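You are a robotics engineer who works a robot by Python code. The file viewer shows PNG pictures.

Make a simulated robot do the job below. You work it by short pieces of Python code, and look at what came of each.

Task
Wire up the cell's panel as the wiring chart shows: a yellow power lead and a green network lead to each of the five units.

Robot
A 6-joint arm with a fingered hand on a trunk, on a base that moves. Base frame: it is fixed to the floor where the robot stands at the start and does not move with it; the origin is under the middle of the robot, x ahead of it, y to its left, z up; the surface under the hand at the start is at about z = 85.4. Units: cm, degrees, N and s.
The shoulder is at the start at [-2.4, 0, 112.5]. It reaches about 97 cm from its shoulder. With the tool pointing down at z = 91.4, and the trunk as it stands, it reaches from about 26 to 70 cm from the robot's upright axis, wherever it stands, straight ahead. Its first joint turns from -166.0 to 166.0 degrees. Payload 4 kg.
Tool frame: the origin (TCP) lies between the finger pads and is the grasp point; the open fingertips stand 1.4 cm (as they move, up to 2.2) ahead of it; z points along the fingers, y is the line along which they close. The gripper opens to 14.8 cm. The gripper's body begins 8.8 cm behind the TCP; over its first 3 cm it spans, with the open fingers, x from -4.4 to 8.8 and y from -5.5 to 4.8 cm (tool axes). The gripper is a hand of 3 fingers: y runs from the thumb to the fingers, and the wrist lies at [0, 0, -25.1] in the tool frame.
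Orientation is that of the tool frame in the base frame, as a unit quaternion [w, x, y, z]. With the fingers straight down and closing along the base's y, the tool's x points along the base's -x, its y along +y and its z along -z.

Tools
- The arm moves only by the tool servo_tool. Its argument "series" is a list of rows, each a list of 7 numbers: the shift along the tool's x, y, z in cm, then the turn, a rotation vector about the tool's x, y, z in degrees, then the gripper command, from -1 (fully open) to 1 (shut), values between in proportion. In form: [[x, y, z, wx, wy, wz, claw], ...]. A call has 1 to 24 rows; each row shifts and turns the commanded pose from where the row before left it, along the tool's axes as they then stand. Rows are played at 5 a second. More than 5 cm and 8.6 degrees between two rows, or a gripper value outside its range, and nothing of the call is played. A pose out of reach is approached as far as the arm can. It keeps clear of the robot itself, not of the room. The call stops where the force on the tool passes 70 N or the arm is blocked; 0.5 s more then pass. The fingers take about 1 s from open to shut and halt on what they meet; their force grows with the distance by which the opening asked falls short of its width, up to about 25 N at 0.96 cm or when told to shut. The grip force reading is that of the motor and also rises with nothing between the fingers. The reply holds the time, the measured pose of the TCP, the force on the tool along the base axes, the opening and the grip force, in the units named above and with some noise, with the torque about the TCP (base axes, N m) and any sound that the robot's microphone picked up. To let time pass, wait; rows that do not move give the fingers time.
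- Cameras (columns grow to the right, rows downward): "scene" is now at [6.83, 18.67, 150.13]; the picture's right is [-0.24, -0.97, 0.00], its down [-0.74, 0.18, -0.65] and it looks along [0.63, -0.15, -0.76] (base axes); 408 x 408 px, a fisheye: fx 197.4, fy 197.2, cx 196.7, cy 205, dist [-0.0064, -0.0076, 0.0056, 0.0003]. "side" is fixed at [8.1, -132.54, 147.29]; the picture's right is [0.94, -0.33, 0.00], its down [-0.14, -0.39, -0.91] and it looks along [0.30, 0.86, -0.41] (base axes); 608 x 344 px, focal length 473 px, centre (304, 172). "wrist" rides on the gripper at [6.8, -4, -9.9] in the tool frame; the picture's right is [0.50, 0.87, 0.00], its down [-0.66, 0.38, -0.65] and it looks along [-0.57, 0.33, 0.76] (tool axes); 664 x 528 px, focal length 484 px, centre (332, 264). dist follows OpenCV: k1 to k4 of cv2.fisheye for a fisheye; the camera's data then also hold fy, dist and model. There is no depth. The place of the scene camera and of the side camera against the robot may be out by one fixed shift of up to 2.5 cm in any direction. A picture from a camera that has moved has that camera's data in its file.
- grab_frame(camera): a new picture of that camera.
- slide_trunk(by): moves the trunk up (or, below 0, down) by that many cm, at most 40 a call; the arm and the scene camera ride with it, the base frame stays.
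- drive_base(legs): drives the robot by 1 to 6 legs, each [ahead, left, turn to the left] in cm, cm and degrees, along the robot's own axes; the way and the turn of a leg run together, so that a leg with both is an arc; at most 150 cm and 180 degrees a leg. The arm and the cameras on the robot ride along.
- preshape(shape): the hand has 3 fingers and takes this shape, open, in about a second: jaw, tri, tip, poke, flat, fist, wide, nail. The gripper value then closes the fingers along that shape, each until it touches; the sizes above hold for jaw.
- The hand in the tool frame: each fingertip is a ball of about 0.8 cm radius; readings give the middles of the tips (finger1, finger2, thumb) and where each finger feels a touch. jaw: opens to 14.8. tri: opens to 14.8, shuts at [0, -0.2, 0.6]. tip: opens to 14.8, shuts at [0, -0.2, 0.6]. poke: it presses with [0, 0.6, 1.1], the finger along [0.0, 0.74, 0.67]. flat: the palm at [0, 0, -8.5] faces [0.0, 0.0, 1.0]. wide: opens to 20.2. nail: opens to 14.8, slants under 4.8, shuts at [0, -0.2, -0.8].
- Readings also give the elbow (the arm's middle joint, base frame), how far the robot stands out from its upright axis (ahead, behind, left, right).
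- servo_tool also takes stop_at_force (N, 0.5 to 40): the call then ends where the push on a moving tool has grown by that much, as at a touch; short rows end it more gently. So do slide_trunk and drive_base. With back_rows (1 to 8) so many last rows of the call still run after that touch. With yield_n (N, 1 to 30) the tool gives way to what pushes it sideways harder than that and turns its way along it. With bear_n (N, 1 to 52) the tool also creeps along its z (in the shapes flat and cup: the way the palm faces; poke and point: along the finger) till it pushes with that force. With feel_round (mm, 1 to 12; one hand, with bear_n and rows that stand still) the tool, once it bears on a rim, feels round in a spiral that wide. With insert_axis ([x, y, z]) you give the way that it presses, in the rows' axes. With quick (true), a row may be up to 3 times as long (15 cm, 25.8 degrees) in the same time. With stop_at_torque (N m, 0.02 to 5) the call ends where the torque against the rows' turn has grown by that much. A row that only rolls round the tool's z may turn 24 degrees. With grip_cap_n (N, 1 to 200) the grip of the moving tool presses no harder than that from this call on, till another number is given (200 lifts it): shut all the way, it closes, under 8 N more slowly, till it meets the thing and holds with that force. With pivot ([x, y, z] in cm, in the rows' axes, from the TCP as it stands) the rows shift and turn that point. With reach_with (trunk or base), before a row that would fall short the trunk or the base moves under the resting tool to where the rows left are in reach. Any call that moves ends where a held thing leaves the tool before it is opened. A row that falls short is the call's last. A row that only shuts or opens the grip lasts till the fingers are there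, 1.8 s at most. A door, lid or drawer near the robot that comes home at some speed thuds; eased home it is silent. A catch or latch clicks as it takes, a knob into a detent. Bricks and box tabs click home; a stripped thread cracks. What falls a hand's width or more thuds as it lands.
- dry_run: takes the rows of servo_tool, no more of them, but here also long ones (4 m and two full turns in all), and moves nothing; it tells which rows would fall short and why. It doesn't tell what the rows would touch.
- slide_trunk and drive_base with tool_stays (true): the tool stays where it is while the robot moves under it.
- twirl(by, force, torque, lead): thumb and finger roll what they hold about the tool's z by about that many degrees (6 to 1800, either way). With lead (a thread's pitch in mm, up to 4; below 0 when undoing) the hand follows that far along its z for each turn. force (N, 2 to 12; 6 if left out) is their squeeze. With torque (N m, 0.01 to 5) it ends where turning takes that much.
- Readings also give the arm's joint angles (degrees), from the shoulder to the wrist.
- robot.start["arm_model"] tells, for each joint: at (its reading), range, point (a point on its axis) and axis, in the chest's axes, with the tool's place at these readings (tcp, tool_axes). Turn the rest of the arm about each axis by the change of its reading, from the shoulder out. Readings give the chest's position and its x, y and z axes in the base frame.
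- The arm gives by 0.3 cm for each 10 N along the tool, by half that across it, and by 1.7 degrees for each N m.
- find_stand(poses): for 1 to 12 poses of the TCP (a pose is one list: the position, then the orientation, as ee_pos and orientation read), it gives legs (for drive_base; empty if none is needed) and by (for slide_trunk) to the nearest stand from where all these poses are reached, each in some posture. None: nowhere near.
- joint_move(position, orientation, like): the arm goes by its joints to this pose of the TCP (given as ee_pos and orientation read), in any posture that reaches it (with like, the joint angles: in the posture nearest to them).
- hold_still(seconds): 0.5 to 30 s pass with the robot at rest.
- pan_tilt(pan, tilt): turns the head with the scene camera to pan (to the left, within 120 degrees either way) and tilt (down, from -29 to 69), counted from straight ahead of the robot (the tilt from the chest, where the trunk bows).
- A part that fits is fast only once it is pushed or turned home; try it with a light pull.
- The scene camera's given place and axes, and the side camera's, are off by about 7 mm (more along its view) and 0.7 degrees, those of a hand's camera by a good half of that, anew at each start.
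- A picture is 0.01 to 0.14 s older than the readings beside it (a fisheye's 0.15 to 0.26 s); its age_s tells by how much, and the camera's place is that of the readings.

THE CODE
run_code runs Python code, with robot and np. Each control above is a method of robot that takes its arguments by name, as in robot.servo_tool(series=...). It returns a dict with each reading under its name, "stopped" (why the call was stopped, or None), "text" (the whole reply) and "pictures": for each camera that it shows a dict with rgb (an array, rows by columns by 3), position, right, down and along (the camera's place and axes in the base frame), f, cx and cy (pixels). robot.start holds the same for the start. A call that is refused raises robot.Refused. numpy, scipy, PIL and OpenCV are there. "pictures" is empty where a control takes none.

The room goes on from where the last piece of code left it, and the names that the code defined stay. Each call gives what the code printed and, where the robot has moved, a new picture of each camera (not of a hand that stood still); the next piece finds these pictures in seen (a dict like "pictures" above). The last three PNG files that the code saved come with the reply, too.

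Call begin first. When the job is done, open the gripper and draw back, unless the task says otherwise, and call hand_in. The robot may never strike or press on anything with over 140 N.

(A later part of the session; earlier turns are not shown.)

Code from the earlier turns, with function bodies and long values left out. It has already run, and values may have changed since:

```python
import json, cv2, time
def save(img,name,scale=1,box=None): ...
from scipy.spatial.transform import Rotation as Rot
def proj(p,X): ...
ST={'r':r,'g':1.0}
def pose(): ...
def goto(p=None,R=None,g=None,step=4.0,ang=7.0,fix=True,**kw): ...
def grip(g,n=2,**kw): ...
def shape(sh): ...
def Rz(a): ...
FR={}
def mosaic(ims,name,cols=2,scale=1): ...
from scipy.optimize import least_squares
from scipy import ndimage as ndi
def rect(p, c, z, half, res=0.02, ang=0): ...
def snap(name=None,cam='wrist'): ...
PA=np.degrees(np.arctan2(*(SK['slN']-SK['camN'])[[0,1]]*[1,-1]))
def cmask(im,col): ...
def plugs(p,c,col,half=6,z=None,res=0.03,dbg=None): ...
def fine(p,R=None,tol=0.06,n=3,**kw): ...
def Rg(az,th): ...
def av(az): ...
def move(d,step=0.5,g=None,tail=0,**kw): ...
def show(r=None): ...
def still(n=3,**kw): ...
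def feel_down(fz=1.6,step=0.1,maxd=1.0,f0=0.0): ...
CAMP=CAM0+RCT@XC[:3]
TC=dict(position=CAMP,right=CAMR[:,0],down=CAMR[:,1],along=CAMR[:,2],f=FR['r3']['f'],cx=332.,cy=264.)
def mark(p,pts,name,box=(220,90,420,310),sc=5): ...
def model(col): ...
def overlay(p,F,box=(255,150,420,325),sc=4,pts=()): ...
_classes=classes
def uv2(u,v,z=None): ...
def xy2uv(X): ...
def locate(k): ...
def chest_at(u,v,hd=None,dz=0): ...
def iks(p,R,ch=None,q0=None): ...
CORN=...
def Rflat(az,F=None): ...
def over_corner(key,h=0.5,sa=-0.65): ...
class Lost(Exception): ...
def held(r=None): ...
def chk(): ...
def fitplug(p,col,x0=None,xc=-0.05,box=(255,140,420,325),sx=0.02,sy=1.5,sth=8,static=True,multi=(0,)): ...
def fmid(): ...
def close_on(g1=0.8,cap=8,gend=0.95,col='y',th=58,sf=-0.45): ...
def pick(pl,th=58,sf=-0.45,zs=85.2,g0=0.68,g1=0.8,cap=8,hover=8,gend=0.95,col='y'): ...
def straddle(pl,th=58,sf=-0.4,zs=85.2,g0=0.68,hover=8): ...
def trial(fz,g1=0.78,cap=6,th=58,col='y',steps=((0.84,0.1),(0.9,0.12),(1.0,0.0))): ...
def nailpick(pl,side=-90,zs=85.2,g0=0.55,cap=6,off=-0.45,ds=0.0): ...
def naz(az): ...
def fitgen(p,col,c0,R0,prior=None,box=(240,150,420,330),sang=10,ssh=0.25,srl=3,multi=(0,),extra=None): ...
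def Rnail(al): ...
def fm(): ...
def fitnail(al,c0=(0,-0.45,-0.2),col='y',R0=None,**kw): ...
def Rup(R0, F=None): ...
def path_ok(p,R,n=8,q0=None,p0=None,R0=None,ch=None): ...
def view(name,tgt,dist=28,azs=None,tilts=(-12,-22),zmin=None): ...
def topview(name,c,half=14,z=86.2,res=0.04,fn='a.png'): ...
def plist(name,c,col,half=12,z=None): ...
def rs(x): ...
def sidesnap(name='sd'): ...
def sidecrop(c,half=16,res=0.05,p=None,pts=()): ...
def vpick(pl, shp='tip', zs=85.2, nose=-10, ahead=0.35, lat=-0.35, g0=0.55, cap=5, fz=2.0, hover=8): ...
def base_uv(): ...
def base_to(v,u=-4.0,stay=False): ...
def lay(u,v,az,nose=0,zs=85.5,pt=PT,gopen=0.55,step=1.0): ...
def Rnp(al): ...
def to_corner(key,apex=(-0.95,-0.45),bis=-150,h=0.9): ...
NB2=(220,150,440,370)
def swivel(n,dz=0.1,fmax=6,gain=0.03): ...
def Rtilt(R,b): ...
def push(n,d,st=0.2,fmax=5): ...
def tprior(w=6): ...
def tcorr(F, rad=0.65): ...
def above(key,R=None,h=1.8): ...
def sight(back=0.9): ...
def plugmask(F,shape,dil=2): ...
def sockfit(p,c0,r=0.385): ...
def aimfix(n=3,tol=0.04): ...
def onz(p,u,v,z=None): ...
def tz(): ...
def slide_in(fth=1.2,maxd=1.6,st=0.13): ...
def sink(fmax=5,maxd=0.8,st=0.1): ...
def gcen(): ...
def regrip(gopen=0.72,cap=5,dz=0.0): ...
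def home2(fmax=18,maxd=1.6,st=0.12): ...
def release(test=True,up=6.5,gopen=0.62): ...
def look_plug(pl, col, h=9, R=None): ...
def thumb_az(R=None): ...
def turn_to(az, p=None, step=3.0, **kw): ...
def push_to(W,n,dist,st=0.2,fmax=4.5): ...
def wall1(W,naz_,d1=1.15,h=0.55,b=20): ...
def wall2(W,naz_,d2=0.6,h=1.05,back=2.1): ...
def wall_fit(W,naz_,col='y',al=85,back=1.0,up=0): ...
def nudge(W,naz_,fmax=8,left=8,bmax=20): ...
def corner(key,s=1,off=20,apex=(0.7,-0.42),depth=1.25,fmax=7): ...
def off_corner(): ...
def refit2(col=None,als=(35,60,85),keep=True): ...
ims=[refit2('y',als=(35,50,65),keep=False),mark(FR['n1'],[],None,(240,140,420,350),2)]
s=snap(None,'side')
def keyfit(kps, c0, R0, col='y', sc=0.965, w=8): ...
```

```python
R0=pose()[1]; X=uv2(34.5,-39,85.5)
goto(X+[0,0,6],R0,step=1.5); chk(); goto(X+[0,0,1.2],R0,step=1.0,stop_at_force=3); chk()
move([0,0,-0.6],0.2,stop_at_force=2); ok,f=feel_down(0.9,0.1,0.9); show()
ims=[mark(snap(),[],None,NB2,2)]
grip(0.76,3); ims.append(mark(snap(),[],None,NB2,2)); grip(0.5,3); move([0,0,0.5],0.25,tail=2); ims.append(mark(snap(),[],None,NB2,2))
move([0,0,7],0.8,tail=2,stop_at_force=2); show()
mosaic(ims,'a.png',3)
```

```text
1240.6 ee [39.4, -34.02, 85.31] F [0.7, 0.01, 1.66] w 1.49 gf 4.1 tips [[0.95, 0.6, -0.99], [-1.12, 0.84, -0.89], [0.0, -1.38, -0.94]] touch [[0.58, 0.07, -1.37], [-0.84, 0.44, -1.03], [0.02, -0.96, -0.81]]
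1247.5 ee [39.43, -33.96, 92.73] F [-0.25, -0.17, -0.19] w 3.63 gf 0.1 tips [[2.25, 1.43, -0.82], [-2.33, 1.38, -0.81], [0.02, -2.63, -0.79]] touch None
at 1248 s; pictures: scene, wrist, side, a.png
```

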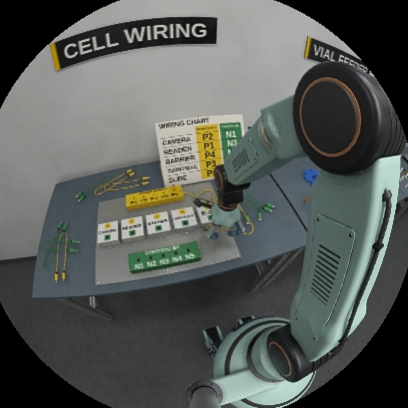

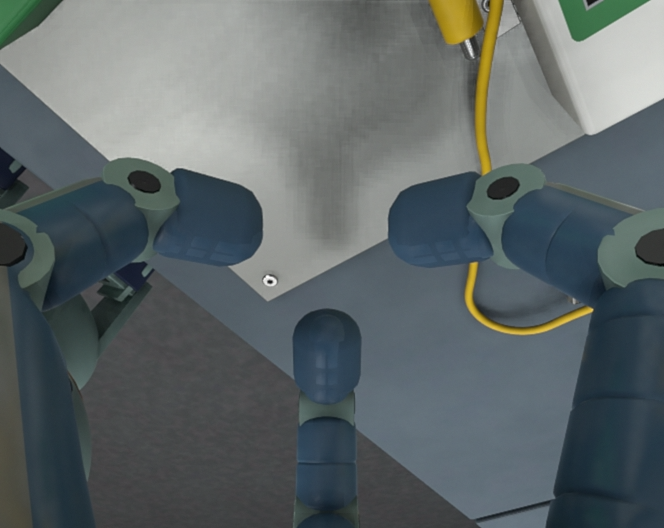

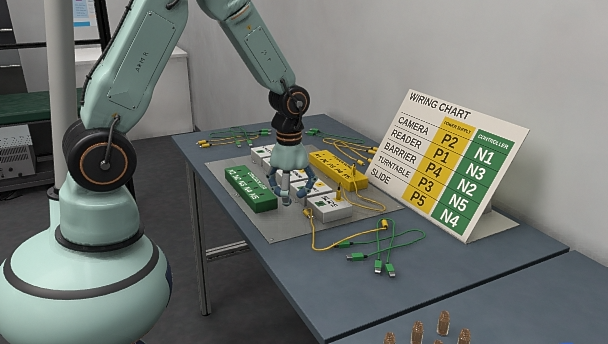

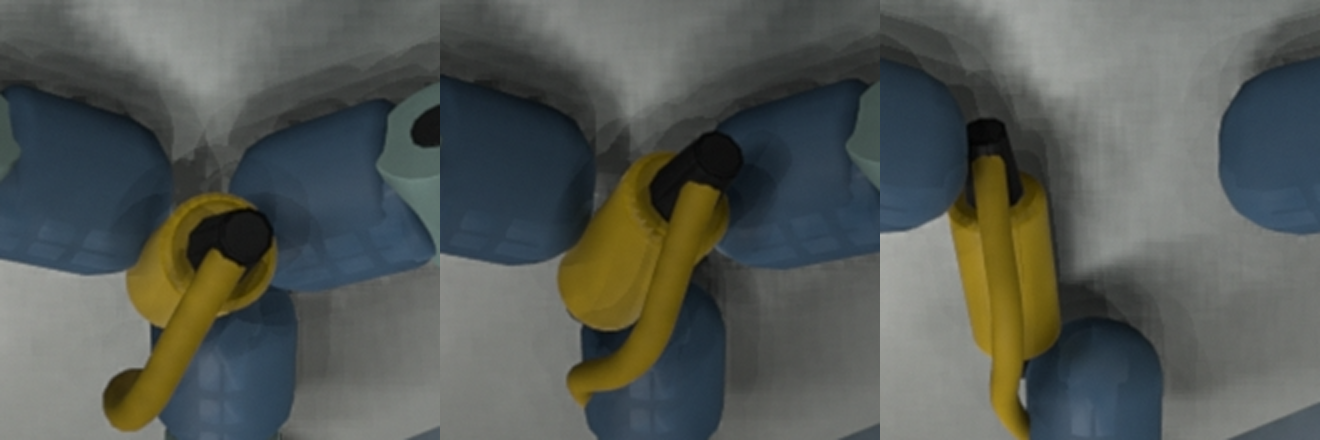

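```python
move([0,0,8],2); grip(-0.6,4)
p=view('v1',uv2(46,-47,86),dist=32)
im=topview('v1',uv2(46,-48,86),half=20,res=0.05,fn='b.png')
Y=plist('v1',uv2(46,-48,86),'y',half=18); G=plist('v1',uv2(44,-58,86),'g',half=14)
```

```text
goto err 0.38924297205008573 0.11455916245692505
  plug [ 55.99 -49.89] az 70.8 2.74 1.4
  plug [ 40.47 -37.05] az -84.4 2.77 1.5
  plug [ 41.93 -58.99] az 170.3 2.57 2.15
  plug [ 44.02 -64.03] az -117.5 2.72 1.83
  plug [ 45.52 -66.24] az -103.9 2.69 1.7
at 1253 s; pictures: scene, wrist, side, b.png
```

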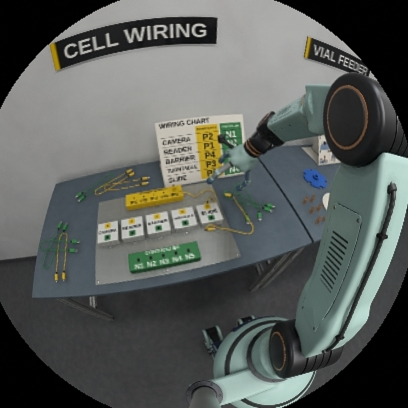

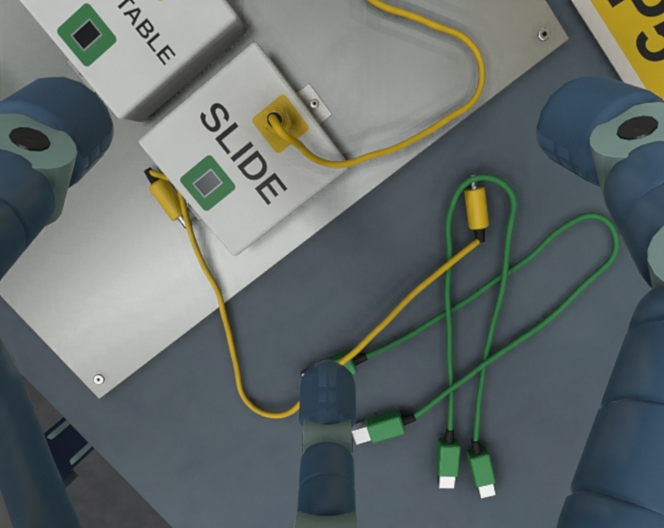

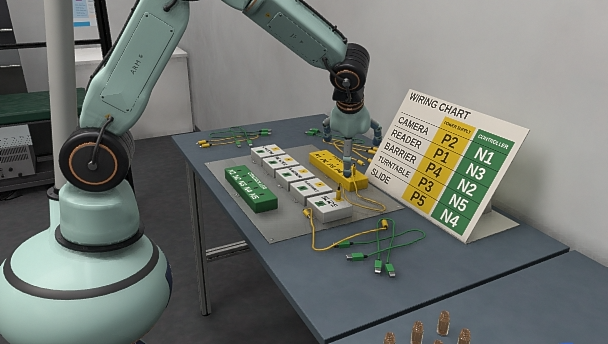

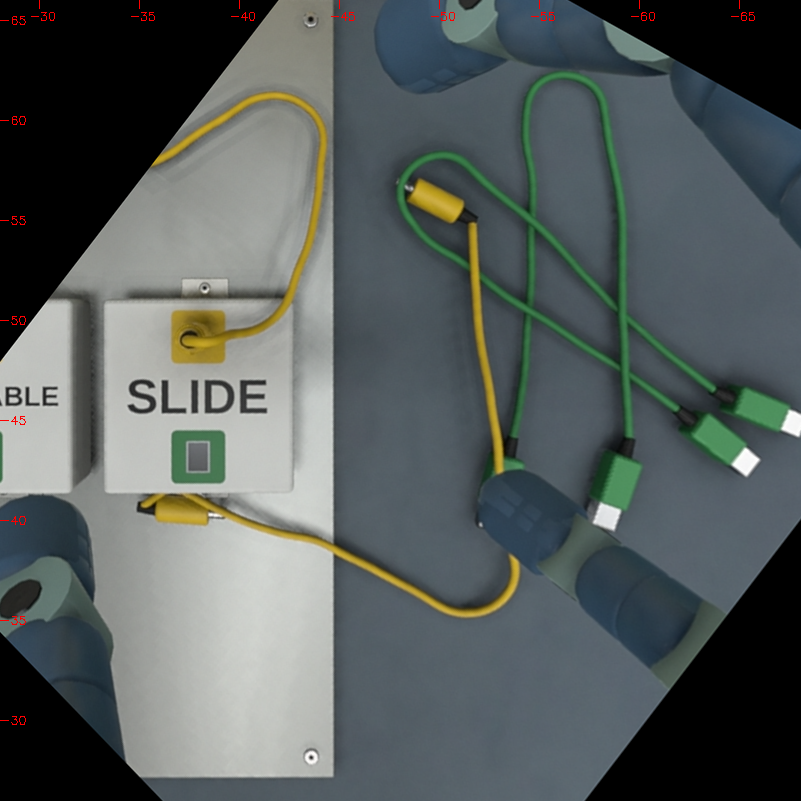

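```python
def carve(ps,c,half,col,zmax=100,res=0.15,dil=1):
    u0,v0=xy2uv(np.array(c)); us=np.arange(u0+half,u0-half,-res); vs=np.arange(v0+half,v0-half,-res); zs=np.arange(85.3,zmax,0.12)
    U,V=np.meshgrid(us,vs,indexing='ij'); B=U.reshape(-1,1)*av(PA)+V.reshape(-1,1)*av(PA+90)
    ms=[]
    for p in ps:
        m=ndi.binary_dilation(cmask(p['rgb'],col),iterations=dil); ms.append(m)
    hit=np.zeros((len(zs),len(B)),bool)
    for i,z in enumerate(zs):
        X=B+[0,0,z]; idx=np.arange(len(B))
        for p,m in zip(ps,ms):
            q=np.round(proj(p,X[idx])).astype(int); ok=(q[:,0]>=0)&(q[:,0]<664)&(q[:,1]>=0)&(q[:,1]<528)
            idx=idx[ok]; q=q[ok]; idx=idx[m[q[:,1],q[:,0]]]
            if not len(idx): break
        hit[i,idx]=True
    n=hit.sum(0); Z=np.where(n>0,(hit*zs[:,None]).sum(0)/np.maximum(n,1),np.nan).reshape(U.shape)
    return U,V,Z
def hmap(U,V,Z,bg,c,half,every=2.2,sc=None):
    res=2*half/800; im,X=rect(bg,c,85.6,half,res,ang=PA); im=(im*0.6).astype(np.uint8); u0,v0=xy2uv(np.array(c)); done=[]
    I=np.argwhere(~np.isnan(Z))
    for i,j in I:
        x=int((v0+half-V[i,j])/res); y=int((u0+half-U[i,j])/res); t=np.clip((Z[i,j]-85.2)/8,0,1)
        cv2.circle(im,(x,y),2,tuple(int(k) for k in cv2.applyColorMap(np.uint8([[t*255]]),cv2.COLORMAP_JET)[0,0,::-1]),-1)
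    for i,j in I:
        if all(np.hypot(U[i,j]-a,V[i,j]-b)>every for a,b in done):
            done.append((U[i,j],V[i,j])); x=int((v0+half-V[i,j])/res); y=int((u0+half-U[i,j])/res)
            cv2.putText(im,'%.1f'%(np.nanmedian(Z[max(i-2,0):i+3,max(j-2,0):j+3])-85.2),(x+6,y),0,0.45,(255,255,255),1,cv2.LINE_AA)
    for k in range(int(np.ceil((u0-half)/5))*5,int(u0+half)+1,5):
        y=int((u0+half-k)/res); cv2.line(im,(0,y),(8,y),(255,0,0),1); cv2.putText(im,str(k),(10,y+4),0,0.4,(255,80,80),1)
    for k in range(int(np.ceil((v0-half)/5))*5,int(v0+half)+1,5):
        x=int((v0+half-k)/res); cv2.line(im,(x,0),(x,8),(255,0,0),1); cv2.putText(im,str(k),(x-10,20),0,0.4,(255,80,80),1)
    return im
def three(tgt,dist=32,b=5.0):
    grip(-1,4); view('t0',tgt,dist=dist); p0,R0=pose(); ps=[]
    pc=FR['t0']; rt=pc['right']*[1,1,0]; rt/=np.linalg.norm(rt); up=np.cross([0,0,1.],rt)
    for d in(rt*b-up*b*0.7,-rt*b-up*b*0.7):
        goto(p0+d,R0); still(2); ps.append(snap())
    goto(p0+up*b*0.2,R0); still(2); ps.append(snap('t0'))
    return ps
c=uv2(43,-47,86); ps=three(c)
U,V,Z=carve(ps,c,16,'y'); save(hmap(U,V,Z,ps[-1],c,16),'a.png')
```

```text
at 1260 s; pictures: scene, wrist, side, a.png
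```

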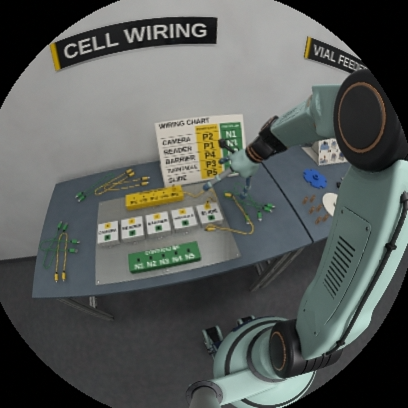

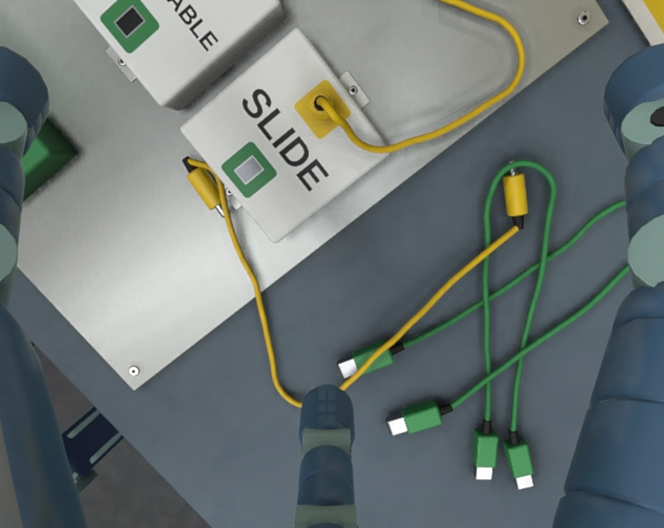

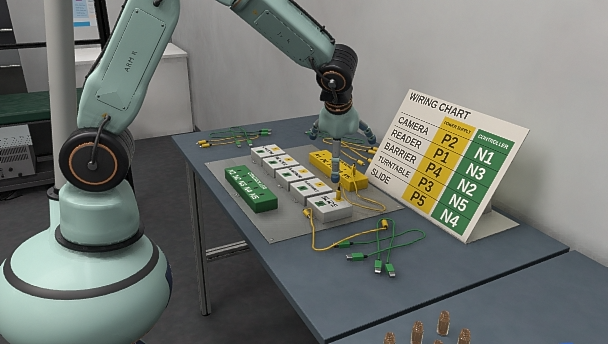

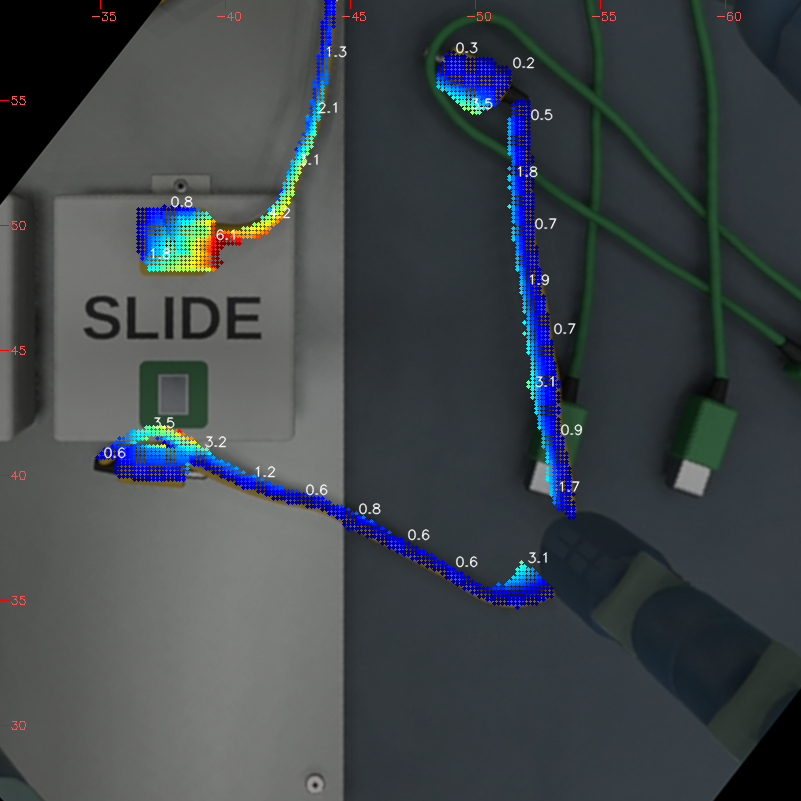

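```python
def cordpinch(X,az_thumb,g0=0.68,cap=10,lat=-0.4):
    R=Rg(az_thumb,0); pt=np.array([0,lat,0.55])
    if ST['r']['shape']!='tip': shape('tip')
    grip(g0,4,grip_cap_n=cap)
    turn_to(az_thumb,X-R@pt+[0,0,5]); still(2)
    ims=[mark(snap(),[(X,(255,0,0))],None,(220,100,440,360),2)]
    r=fine(X-R@pt,R,step=0.8,stop_at_force=3); still(2); show()
    ims.append(mark(snap(),[(X,(255,0,0))],None,(220,100,440,360),2))
    return ims
goto(uv2(47,-50,103),Rg(100,0))
X=uv2(48,-52.25,86.2)
ims=cordpinch(X,101)
mosaic(ims,'a.png',2)
```

```text
goto err 0.3855458543259741 0.35607098550132205
goto err 0.33081098110354284 0.2303185435979974
1271.9 ee [54.67, -45.68, 86.6] F [0.3, -0.43, -0.1] w 2.42 gf 0.1 tips [[1.7, 0.97, 0.63], [-1.65, 0.95, 0.59], [-0.04, -2.01, 0.67]] touch None
at 1272 s; pictures: scene, wrist, side, a.png
```

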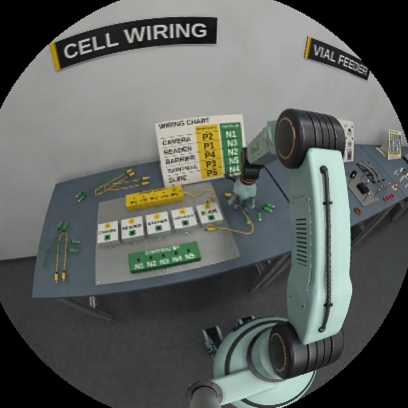

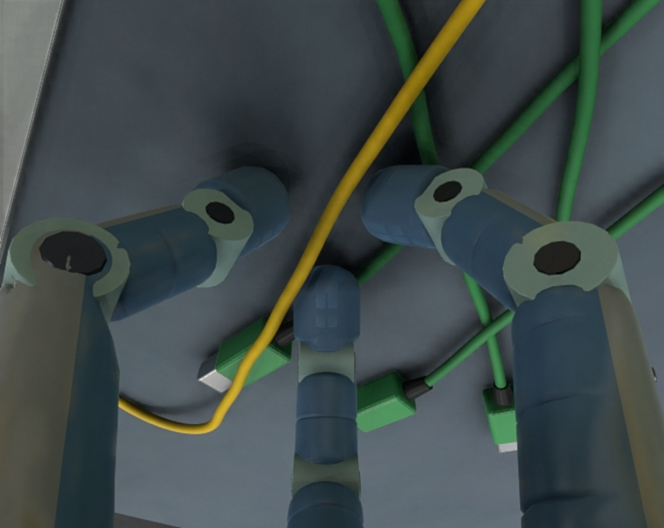

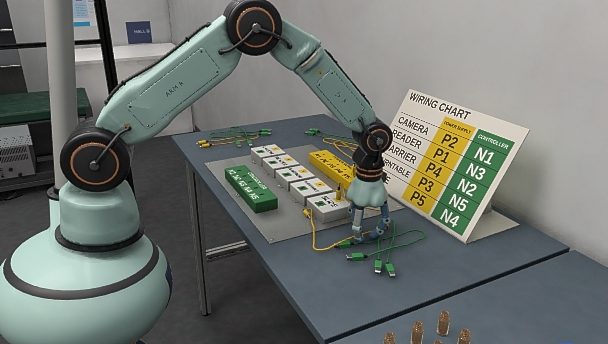

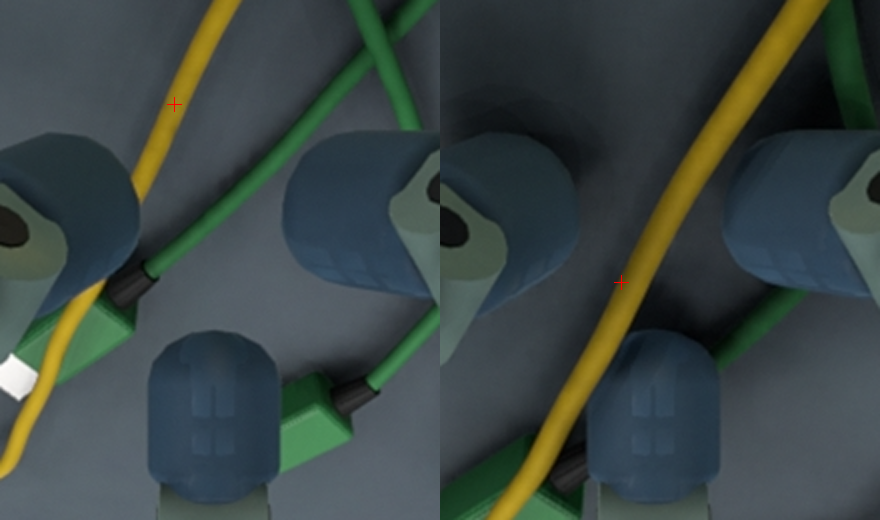

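```python
move([0,0,0.25],0.25,tail=1)
grip(1.0,6,grip_cap_n=10); show(); im=mark(snap(),[],None,(220,100,440,360),2)
move([0,0,3],0.6,tail=2); show()
move(np.array([0,0,8])-av(PA)*5,0.8,tail=3); show()
s=snap(None,'side'); mosaic([im,cv2.resize(s['rgb'][150:290,290:440],None,fx=4,fy=4,interpolation=cv2.INTER_CUBIC)],'a.png',2)
```

```text
1274.4 ee [54.62, -45.72, 86.87] F [0.21, 0.0, -0.01] w 0.0 gf 9.8 tips [[0.67, 0.6, 0.83], [-0.64, 0.56, 0.73], [0.07, -0.78, 0.67]] touch None
1275.9 ee [54.61, -45.67, 89.96] F [0.07, 0.05, 0.03] w 0.0 gf 10.2 tips [[0.67, 0.6, 0.83], [-0.64, 0.56, 0.73], [0.07, -0.78, 0.67]] touch None
1279.0 ee [49.68, -46.39, 97.77] F [0.25, 0.22, -0.31] w 0.0 gf 10.2 tips [[0.67, 0.6, 0.83], [-0.64, 0.56, 0.73], [0.07, -0.78, 0.67]] touch None
at 1279 s; pictures: scene, wrist, side, a.png
```

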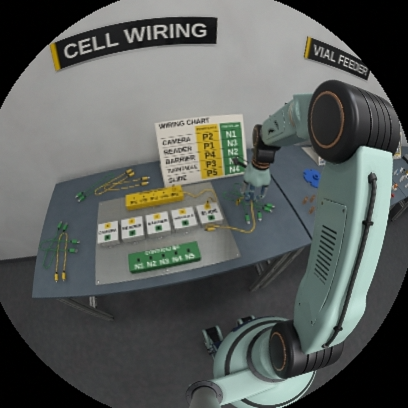

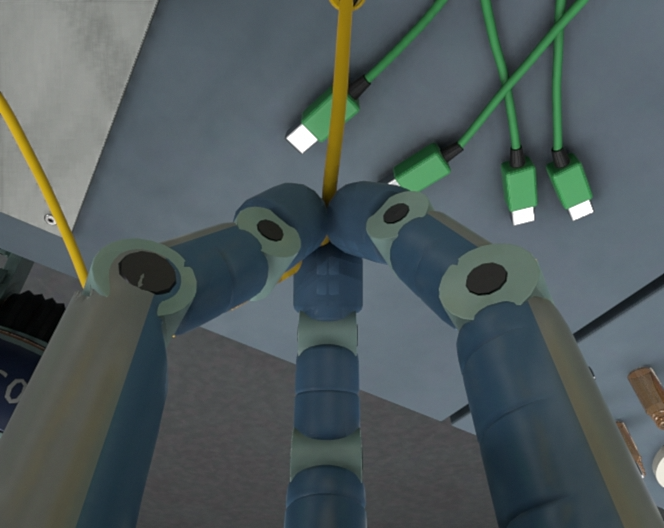

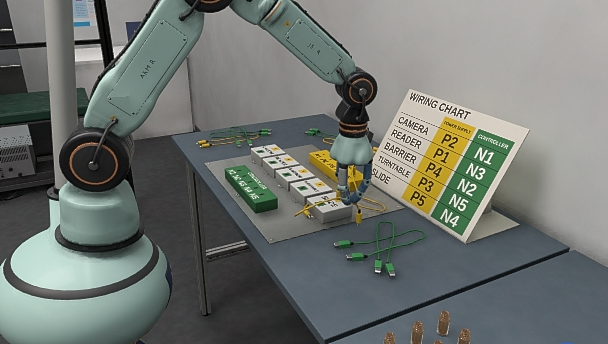

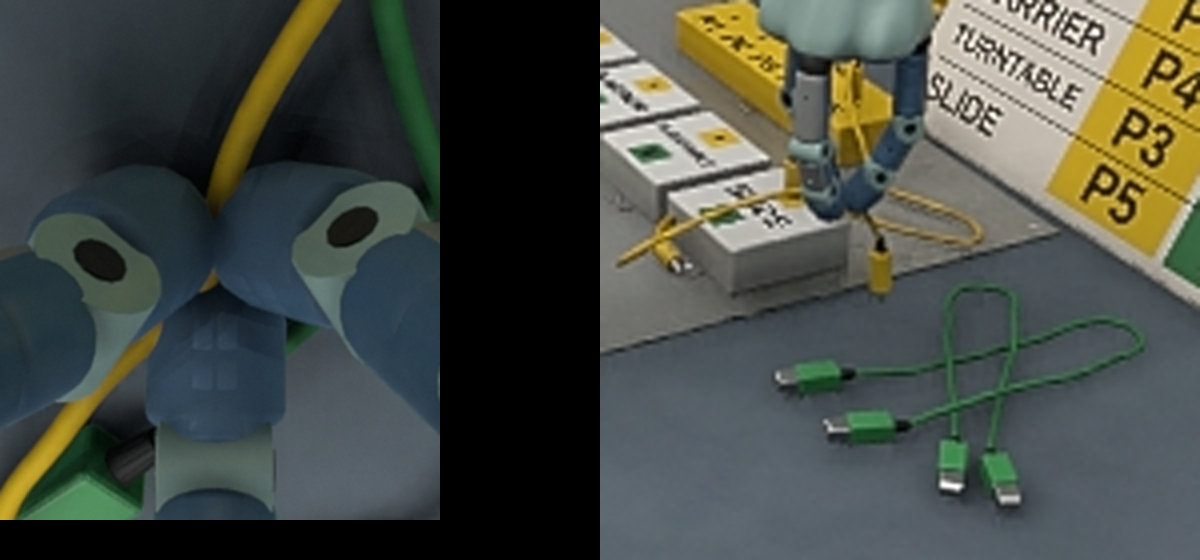

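```python
def sview(box=(230,60,470,300),sc=3):
    s=snap(None,'side'); return cv2.resize(s['rgb'][box[1]:box[3],box[0]:box[2]],None,fx=sc,fy=sc,interpolation=cv2.INTER_CUBIC)
goto(uv2(38,-50,106),Rg(130,0),step=1.5)
goto(uv2(35,-46,116),Rg(157,0),step=1.2); still(4); show()
save(sview(),'a.png')
```

```text
1285.8 ee [40.84, -40.93, 116.1] F [0.22, -0.08, -0.16] w 0.0 gf 9.3 tips [[0.67, 0.6, 0.83], [-0.64, 0.56, 0.73], [0.07, -0.78, 0.67]] touch None
at 1286 s; pictures: scene, wrist, side, a.png
```

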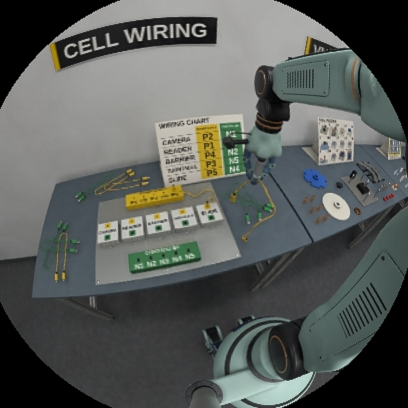

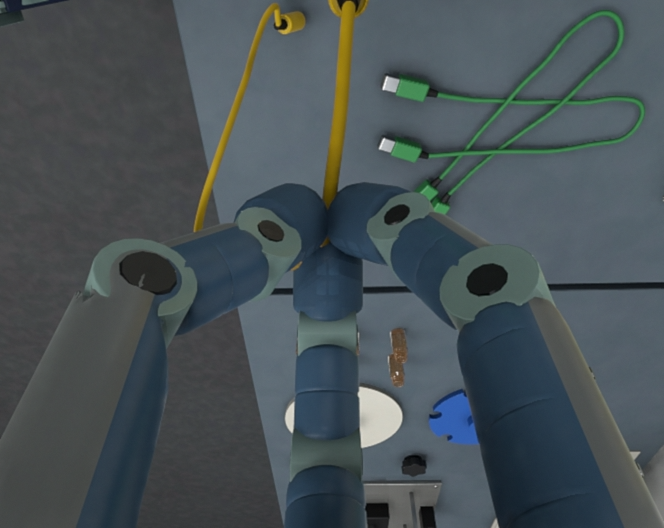

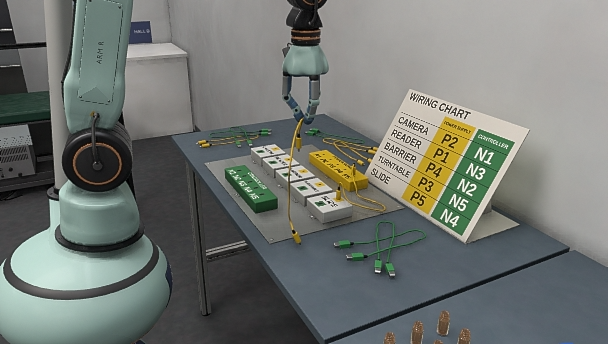

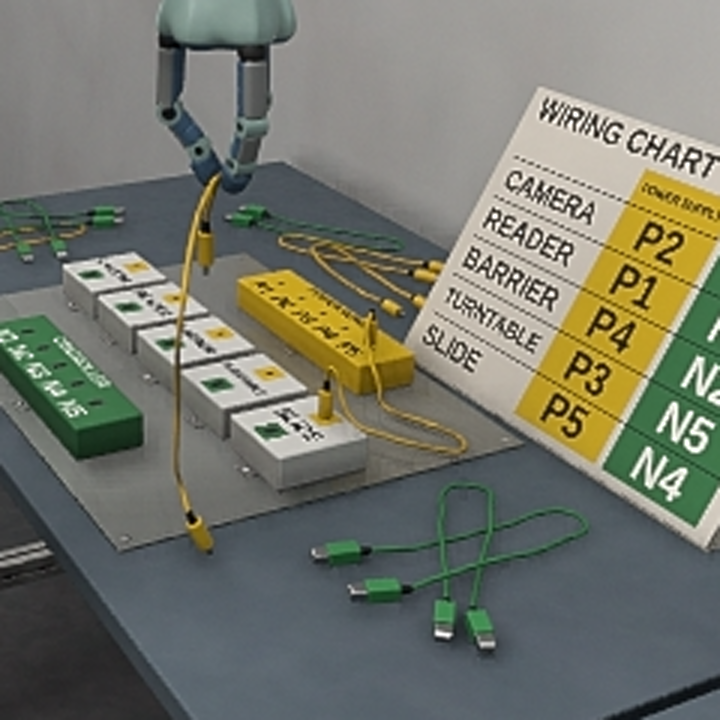

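```python
R0=pose()[1]
goto(uv2(35.5,-45,119),R0,step=0.8); goto(uv2(38,-35,119),R0,step=0.8); still(10)
p=snap('h'); s=snap('s','side')
save(sview(),'a.png'); print(s.keys())
```

```text
dict_keys(['position', 'right', 'down', 'along', 'f', 'cx', 'cy', 'age_s', 'rgb', 'ee', 'Ree'])
at 1294 s; pictures: scene, wrist, side, a.png
```

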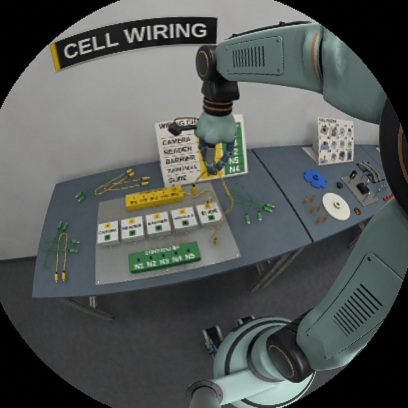

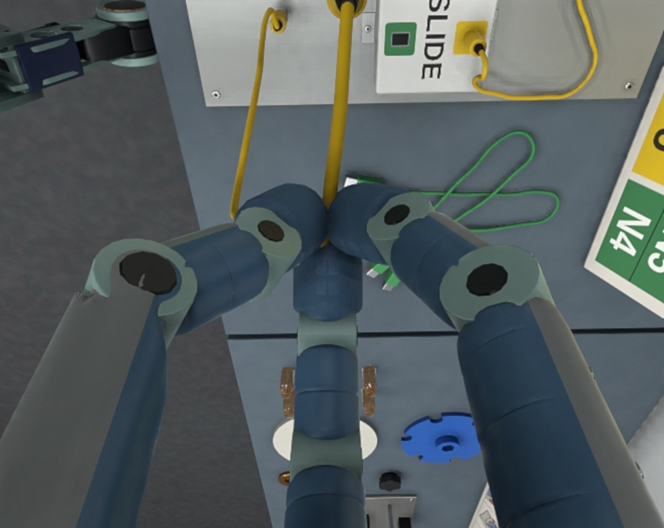

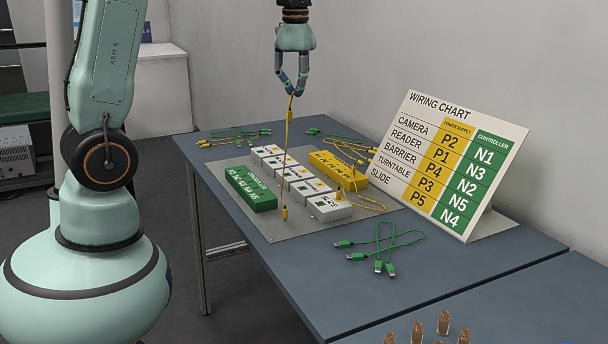

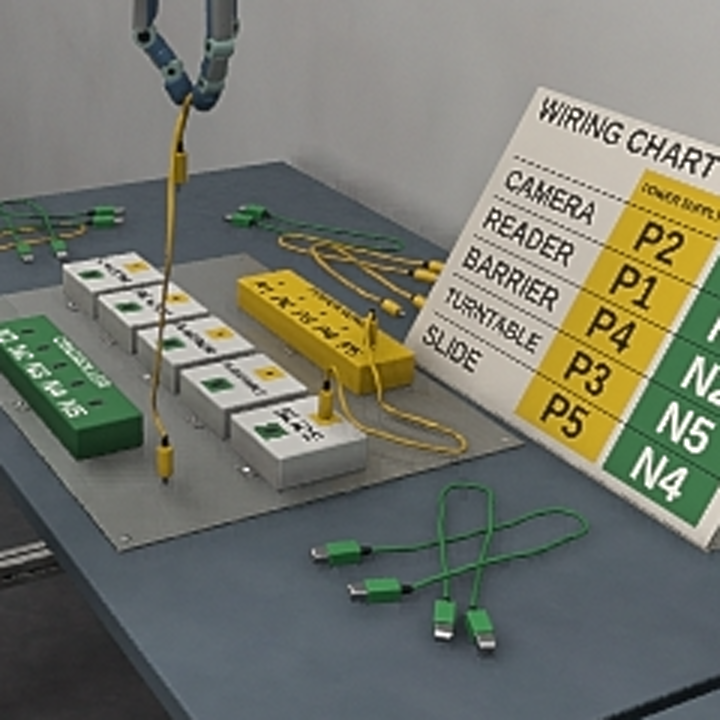

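```python
for q in[(38,-36,117.5),(38,-42,115),(37.5,-49,110),(37,-55,102)]:
    goto(uv2(*q),R0,step=1.0)
still(3); im1=sview()
for q in[(36,-57,95),(36,-58,92.5),(36,-60.5,88.5),(36,-61,87.3)]:
    goto(uv2(*q),R0,step=0.6,stop_at_force=3)
still(3); mosaic([im1,sview()],'a.png',2)
```

```text
at 1311 s; pictures: scene, wrist, side, a.png
```

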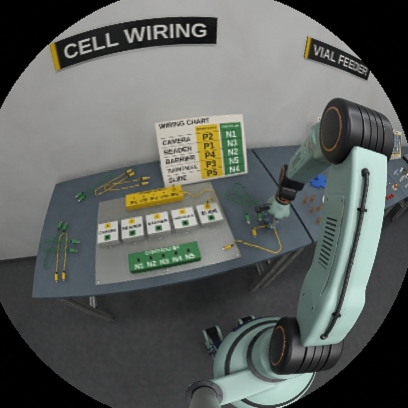

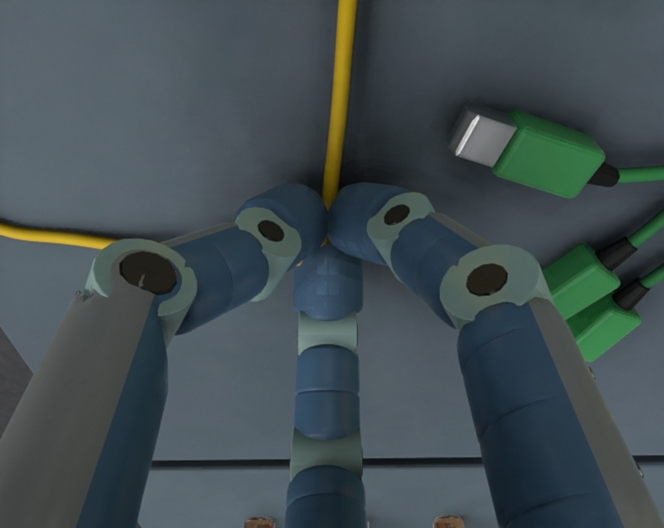

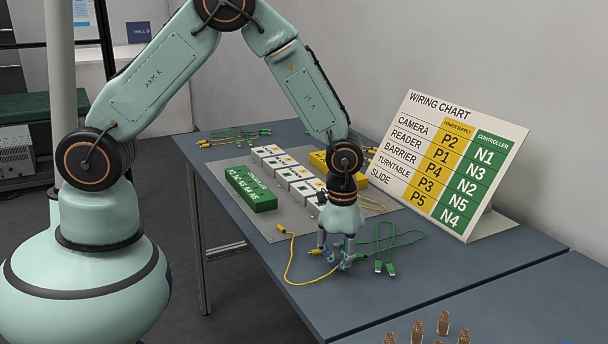

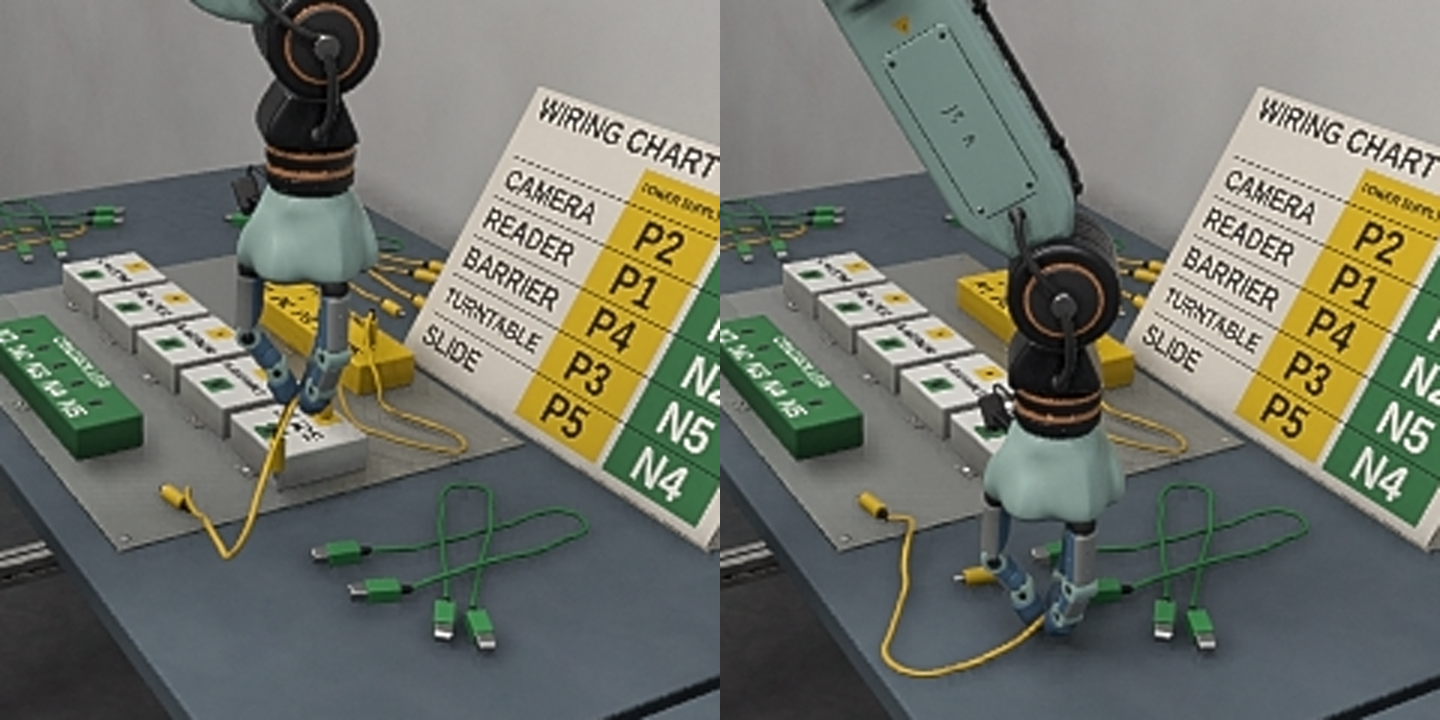

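```python
move([0,0,-0.4],0.2,stop_at_force=2); grip(0.7,4); move([0,0,10],1.5,stop_at_force=3); shape('nail')
p=view('v1',uv2(36,-48,86),dist=32)
im=topview('v1',uv2(38,-50,86),half=20,res=0.06,fn='b.png')
Y=plist('v1',uv2(36,-45,86),'y',half=14)
```

```text
plug [ 35.29 -51.36] az 173.6 2.63 1.39
  plug [ 30.3  -41.22] az 105.1 2.73 1.27
  plug [ 50.17 -38.  ] az -89.9 2.68 2.0
at 1322 s; pictures: scene, wrist, side, b.png
```

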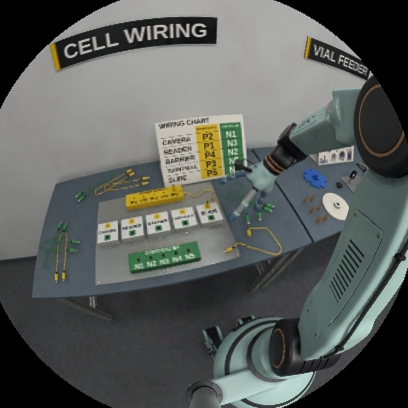

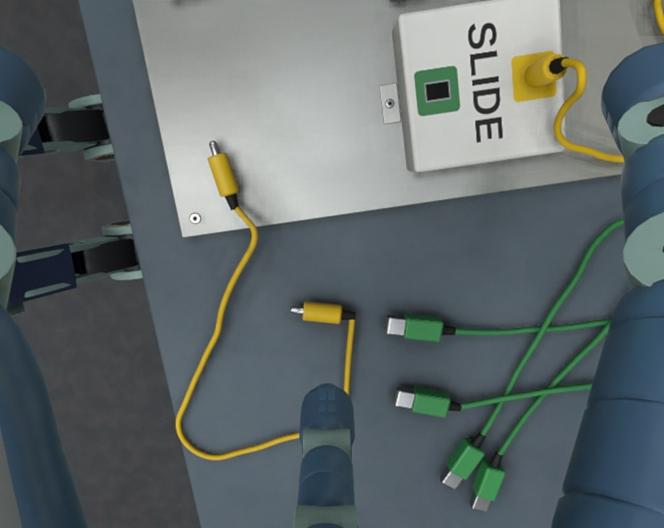

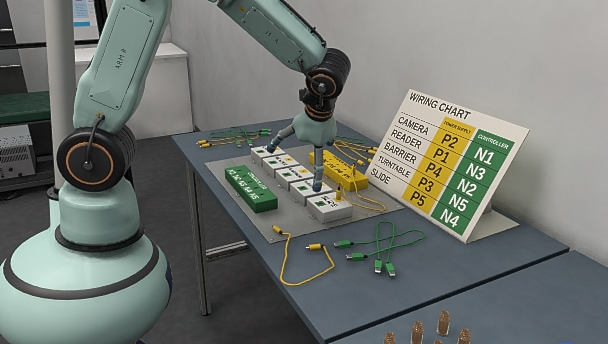

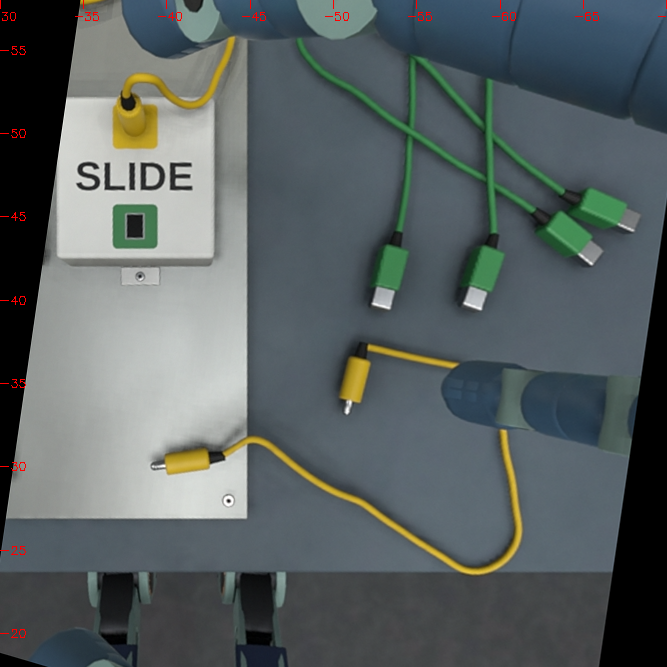

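```python
def look_plug(pl,col,zs=85.2,h=8.5,s=1):
    azt=pl['az']+(90 if s>0 else 270); R=Rg(azt,0); zc=zs+(0.67 if col=='y' else 0.58)
    if ST['r']['shape']!='nail': shape('nail')
    grip(0.6,4)
    turn_to(azt,np.r_[pl['c'][:2],zs+h]+R@[0.8,-0.5,0]); still(2); p=snap('lk')
    L=[q for q in plugs(p,pl['c'],col,half=4,z=zc) if np.linalg.norm(q['c'][:2]-pl['c'][:2])<1.2]
    if not L: save(p['rgb'],'a.png'); raise Lost('plug not seen')
    q=L[0]
    if abs((q['az']-pl['az']+180)%360-180)>90: q['az']-=180
    print('plug',np.round(xy2uv(q['c']),2),'az %.1f'%q['az'],q['L'],q['W'],'moved',np.round(q['c'][:2]-pl['c'][:2],2))
    if abs((q['az']-pl['az']+180)%360-180)>12: raise Lost('heading differs')
    return q
q=look_plug(Y[0],'y')
vpick(q,'nail',85.2,nose=0,ahead=0,lat=-0.45,g0=0.6,cap=6,fz=2.5,hover=6)
grip(1.0,2,grip_cap_n=6); chk(); move([0,0,7],1.0,tail=1); chk()
ims=corner('R',s=1,apex=(0.78,-0.4),depth=1.1)
off_corner(); ims.append(refit2('y',als=(20,30,45),keep=False))
mosaic(ims,'a.png',3)
```

```text
plug [ 35.29 -51.31] az 173.6 2.82 1.34 moved [-0.    0.05]
1344.7 ee [41.84, -45.8, 84.95] F [-0.1, 0.28, 2.55] w 3.01 gf 0.1 tips [[2.11, 1.09, -0.83], [-2.03, 1.22, -0.89], [0.02, -2.39, -0.82]] touch [[1.64, 1.13, -0.13], None, [-0.03, -2.24, 0.02]]
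1346.2 ee [41.77, -45.69, 84.77] F [-0.24, 0.07, 1.64] w 1.82 gf 4.6 tips [[1.25, 0.83, -0.93], [-1.37, 0.96, -0.87], [0.03, -1.7, -0.85]] touch [[1.24, 0.07, -0.92], [-1.09, 0.48, -0.6], [0.02, -1.23, -0.62]]
1347.1 ee [41.83, -45.66, 85.58] F [-0.03, 0.17, -0.38] w 1.74 gf 3.9 tips [[1.31, 0.72, -0.96], [-1.3, 0.84, -0.94], [0.06, -1.73, -0.81]] touch [[1.24, 0.12, -0.78], [-1.02, 0.31, -0.83], [0.0, -1.07, -0.73]]
1347.8 ee [41.84, -45.66, 85.58] F [0.22, -0.03, -0.01] w 1.74 gf 5.6 tips [[1.28, 0.72, -0.95], [-1.3, 0.84, -0.94], [0.06, -1.73, -0.81]] touch [[1.19, 0.1, -0.77], [-0.96, 0.38, -0.9], [0.04, -1.17, -0.78]]
-0.01:[ 0.2 -0.3  0.6] -0.04:[ 0.7 -0.1 -1. ] -0.21:[ 0.  -0.8 -2.8] -0.26:[ 1.7 -1.  -4.2] -0.33:[ 1.1 -0.9 -4.3] -0.55:[ 0.2 -1.8 -3.5] -0.59:[ 0.4 -0.1 -4.3] -0.83:[ 0.4 -0.3 -1.9] -1.06:[ 0.8 -0.3 -0.6] -1.09:[ 1.4 -0.4 -0.5] -1.34:[ 0.9 -0.1 -0.9]
[-0.88 -0.16 -1.34]
1367.3 ee [46.93, -37.42, 87.42] F [-0.19, -0.89, 0.86] w 1.5 gf 4.0 tips [[1.14, 0.8, -0.94], [-1.18, 0.69, -1.0], [-0.04, -1.45, -0.92]] touch [[0.87, 0.07, -0.55], [-0.67, 0.28, -1.08], [0.13, -0.98, -0.81]]
alpha 2 psi -24 rms 0.44 k 1.012 T [ 2.82 -1.53 -1.13] c [ 0.76 -0.61 -1.2 ] gcen [ 0.04 -0.06]
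at 1370 s; pictures: scene, wrist, side, pick.png, a.png
```

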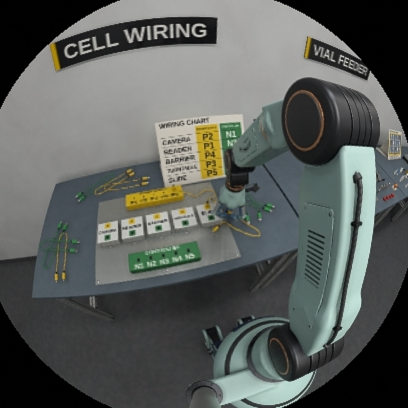

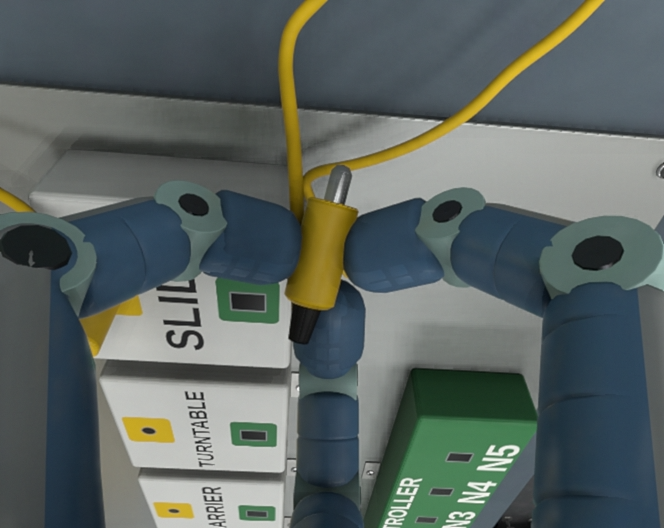

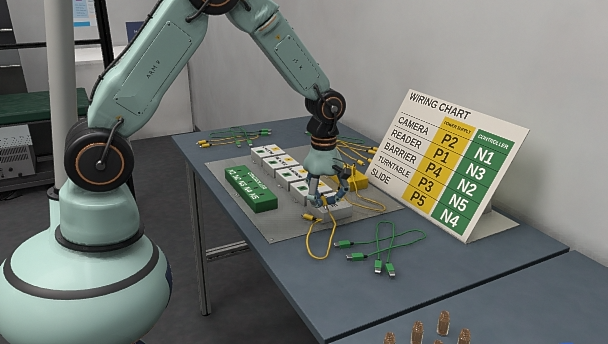

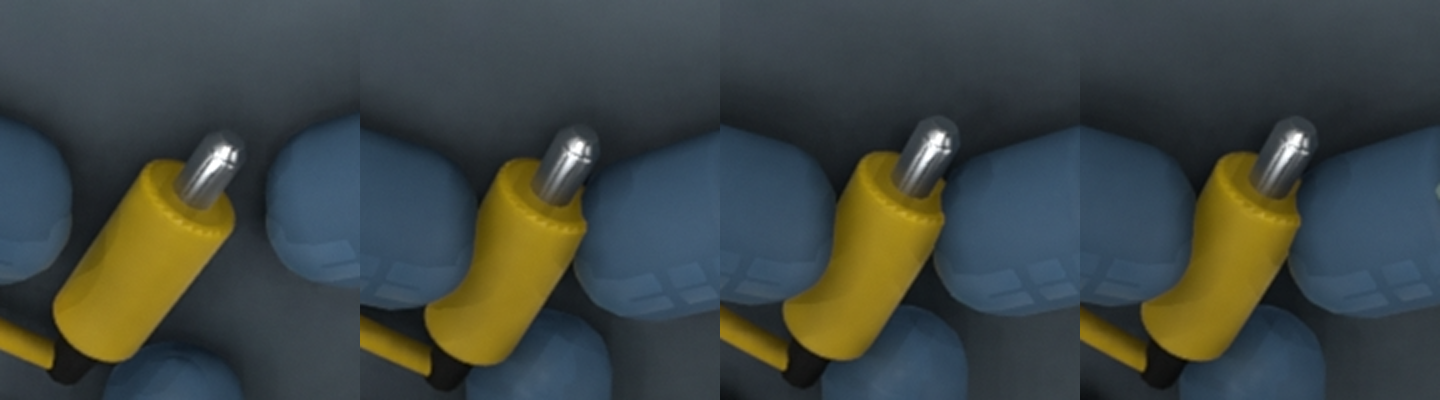

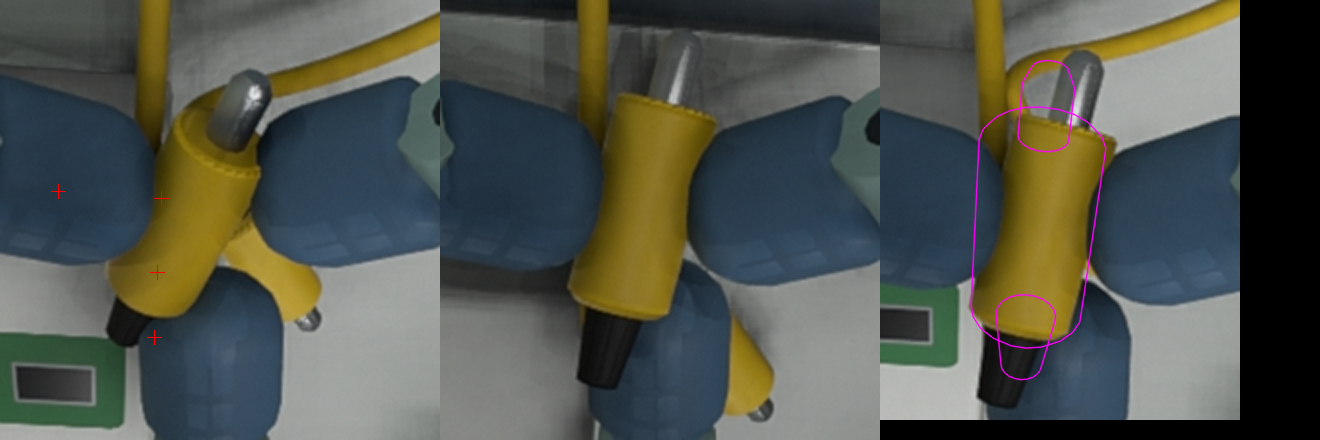

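```python
_cl0=_classes
def _classes(im,col):
    c,blk,fing=_cl0(im,col); m=(c>0.5).astype(np.uint8)
    op=cv2.morphologyEx(m,cv2.MORPH_OPEN,cv2.getStructuringElement(cv2.MORPH_ELLIPSE,(23,23)))
    lab,n=ndi.label(op)
    if n>1:
        sz=ndi.sum(op,lab,range(1,n+1)); op=(lab==1+int(np.argmax(sz))).astype(np.uint8)
    thin=(m>0)&~ndi.binary_dilation(op>0,iterations=4)
    thin=ndi.binary_dilation(ndi.binary_opening(thin,iterations=2),iterations=3)
    return c,blk,fing|thin
ims=[refit2('y',als=(20,30,45),keep=False)]
keyfit([(2.2,(341,166)),(1.325,(333,203)),(-1.325,(311,303)),(-2.225,(298.5,341))],(0.1,-0.45,-0.6),Rnp(28))
ims.append(overlay(FR['n1'],ST['F'],(240,140,420,350),2))
mosaic(ims,'a.png',2)
```

```text
alpha 24 psi -17 rms 0.19 k 0.948 T [ 2.49 -1.02 -0.07] c [ 0.65 -0.47 -0.93] gcen [ 0.04 -0.06]
alpha 35 psi -13 c [ 0.64 -0.44 -0.89] T [ 2.35 -0.84  0.34] [ 0.1  1.4 -0.  -0.3 -1.4  0.9  1.6 -1.9  0.   1.   0.8  0.5  0.6 -0.8]
at 1370 s; pictures: a.png
```

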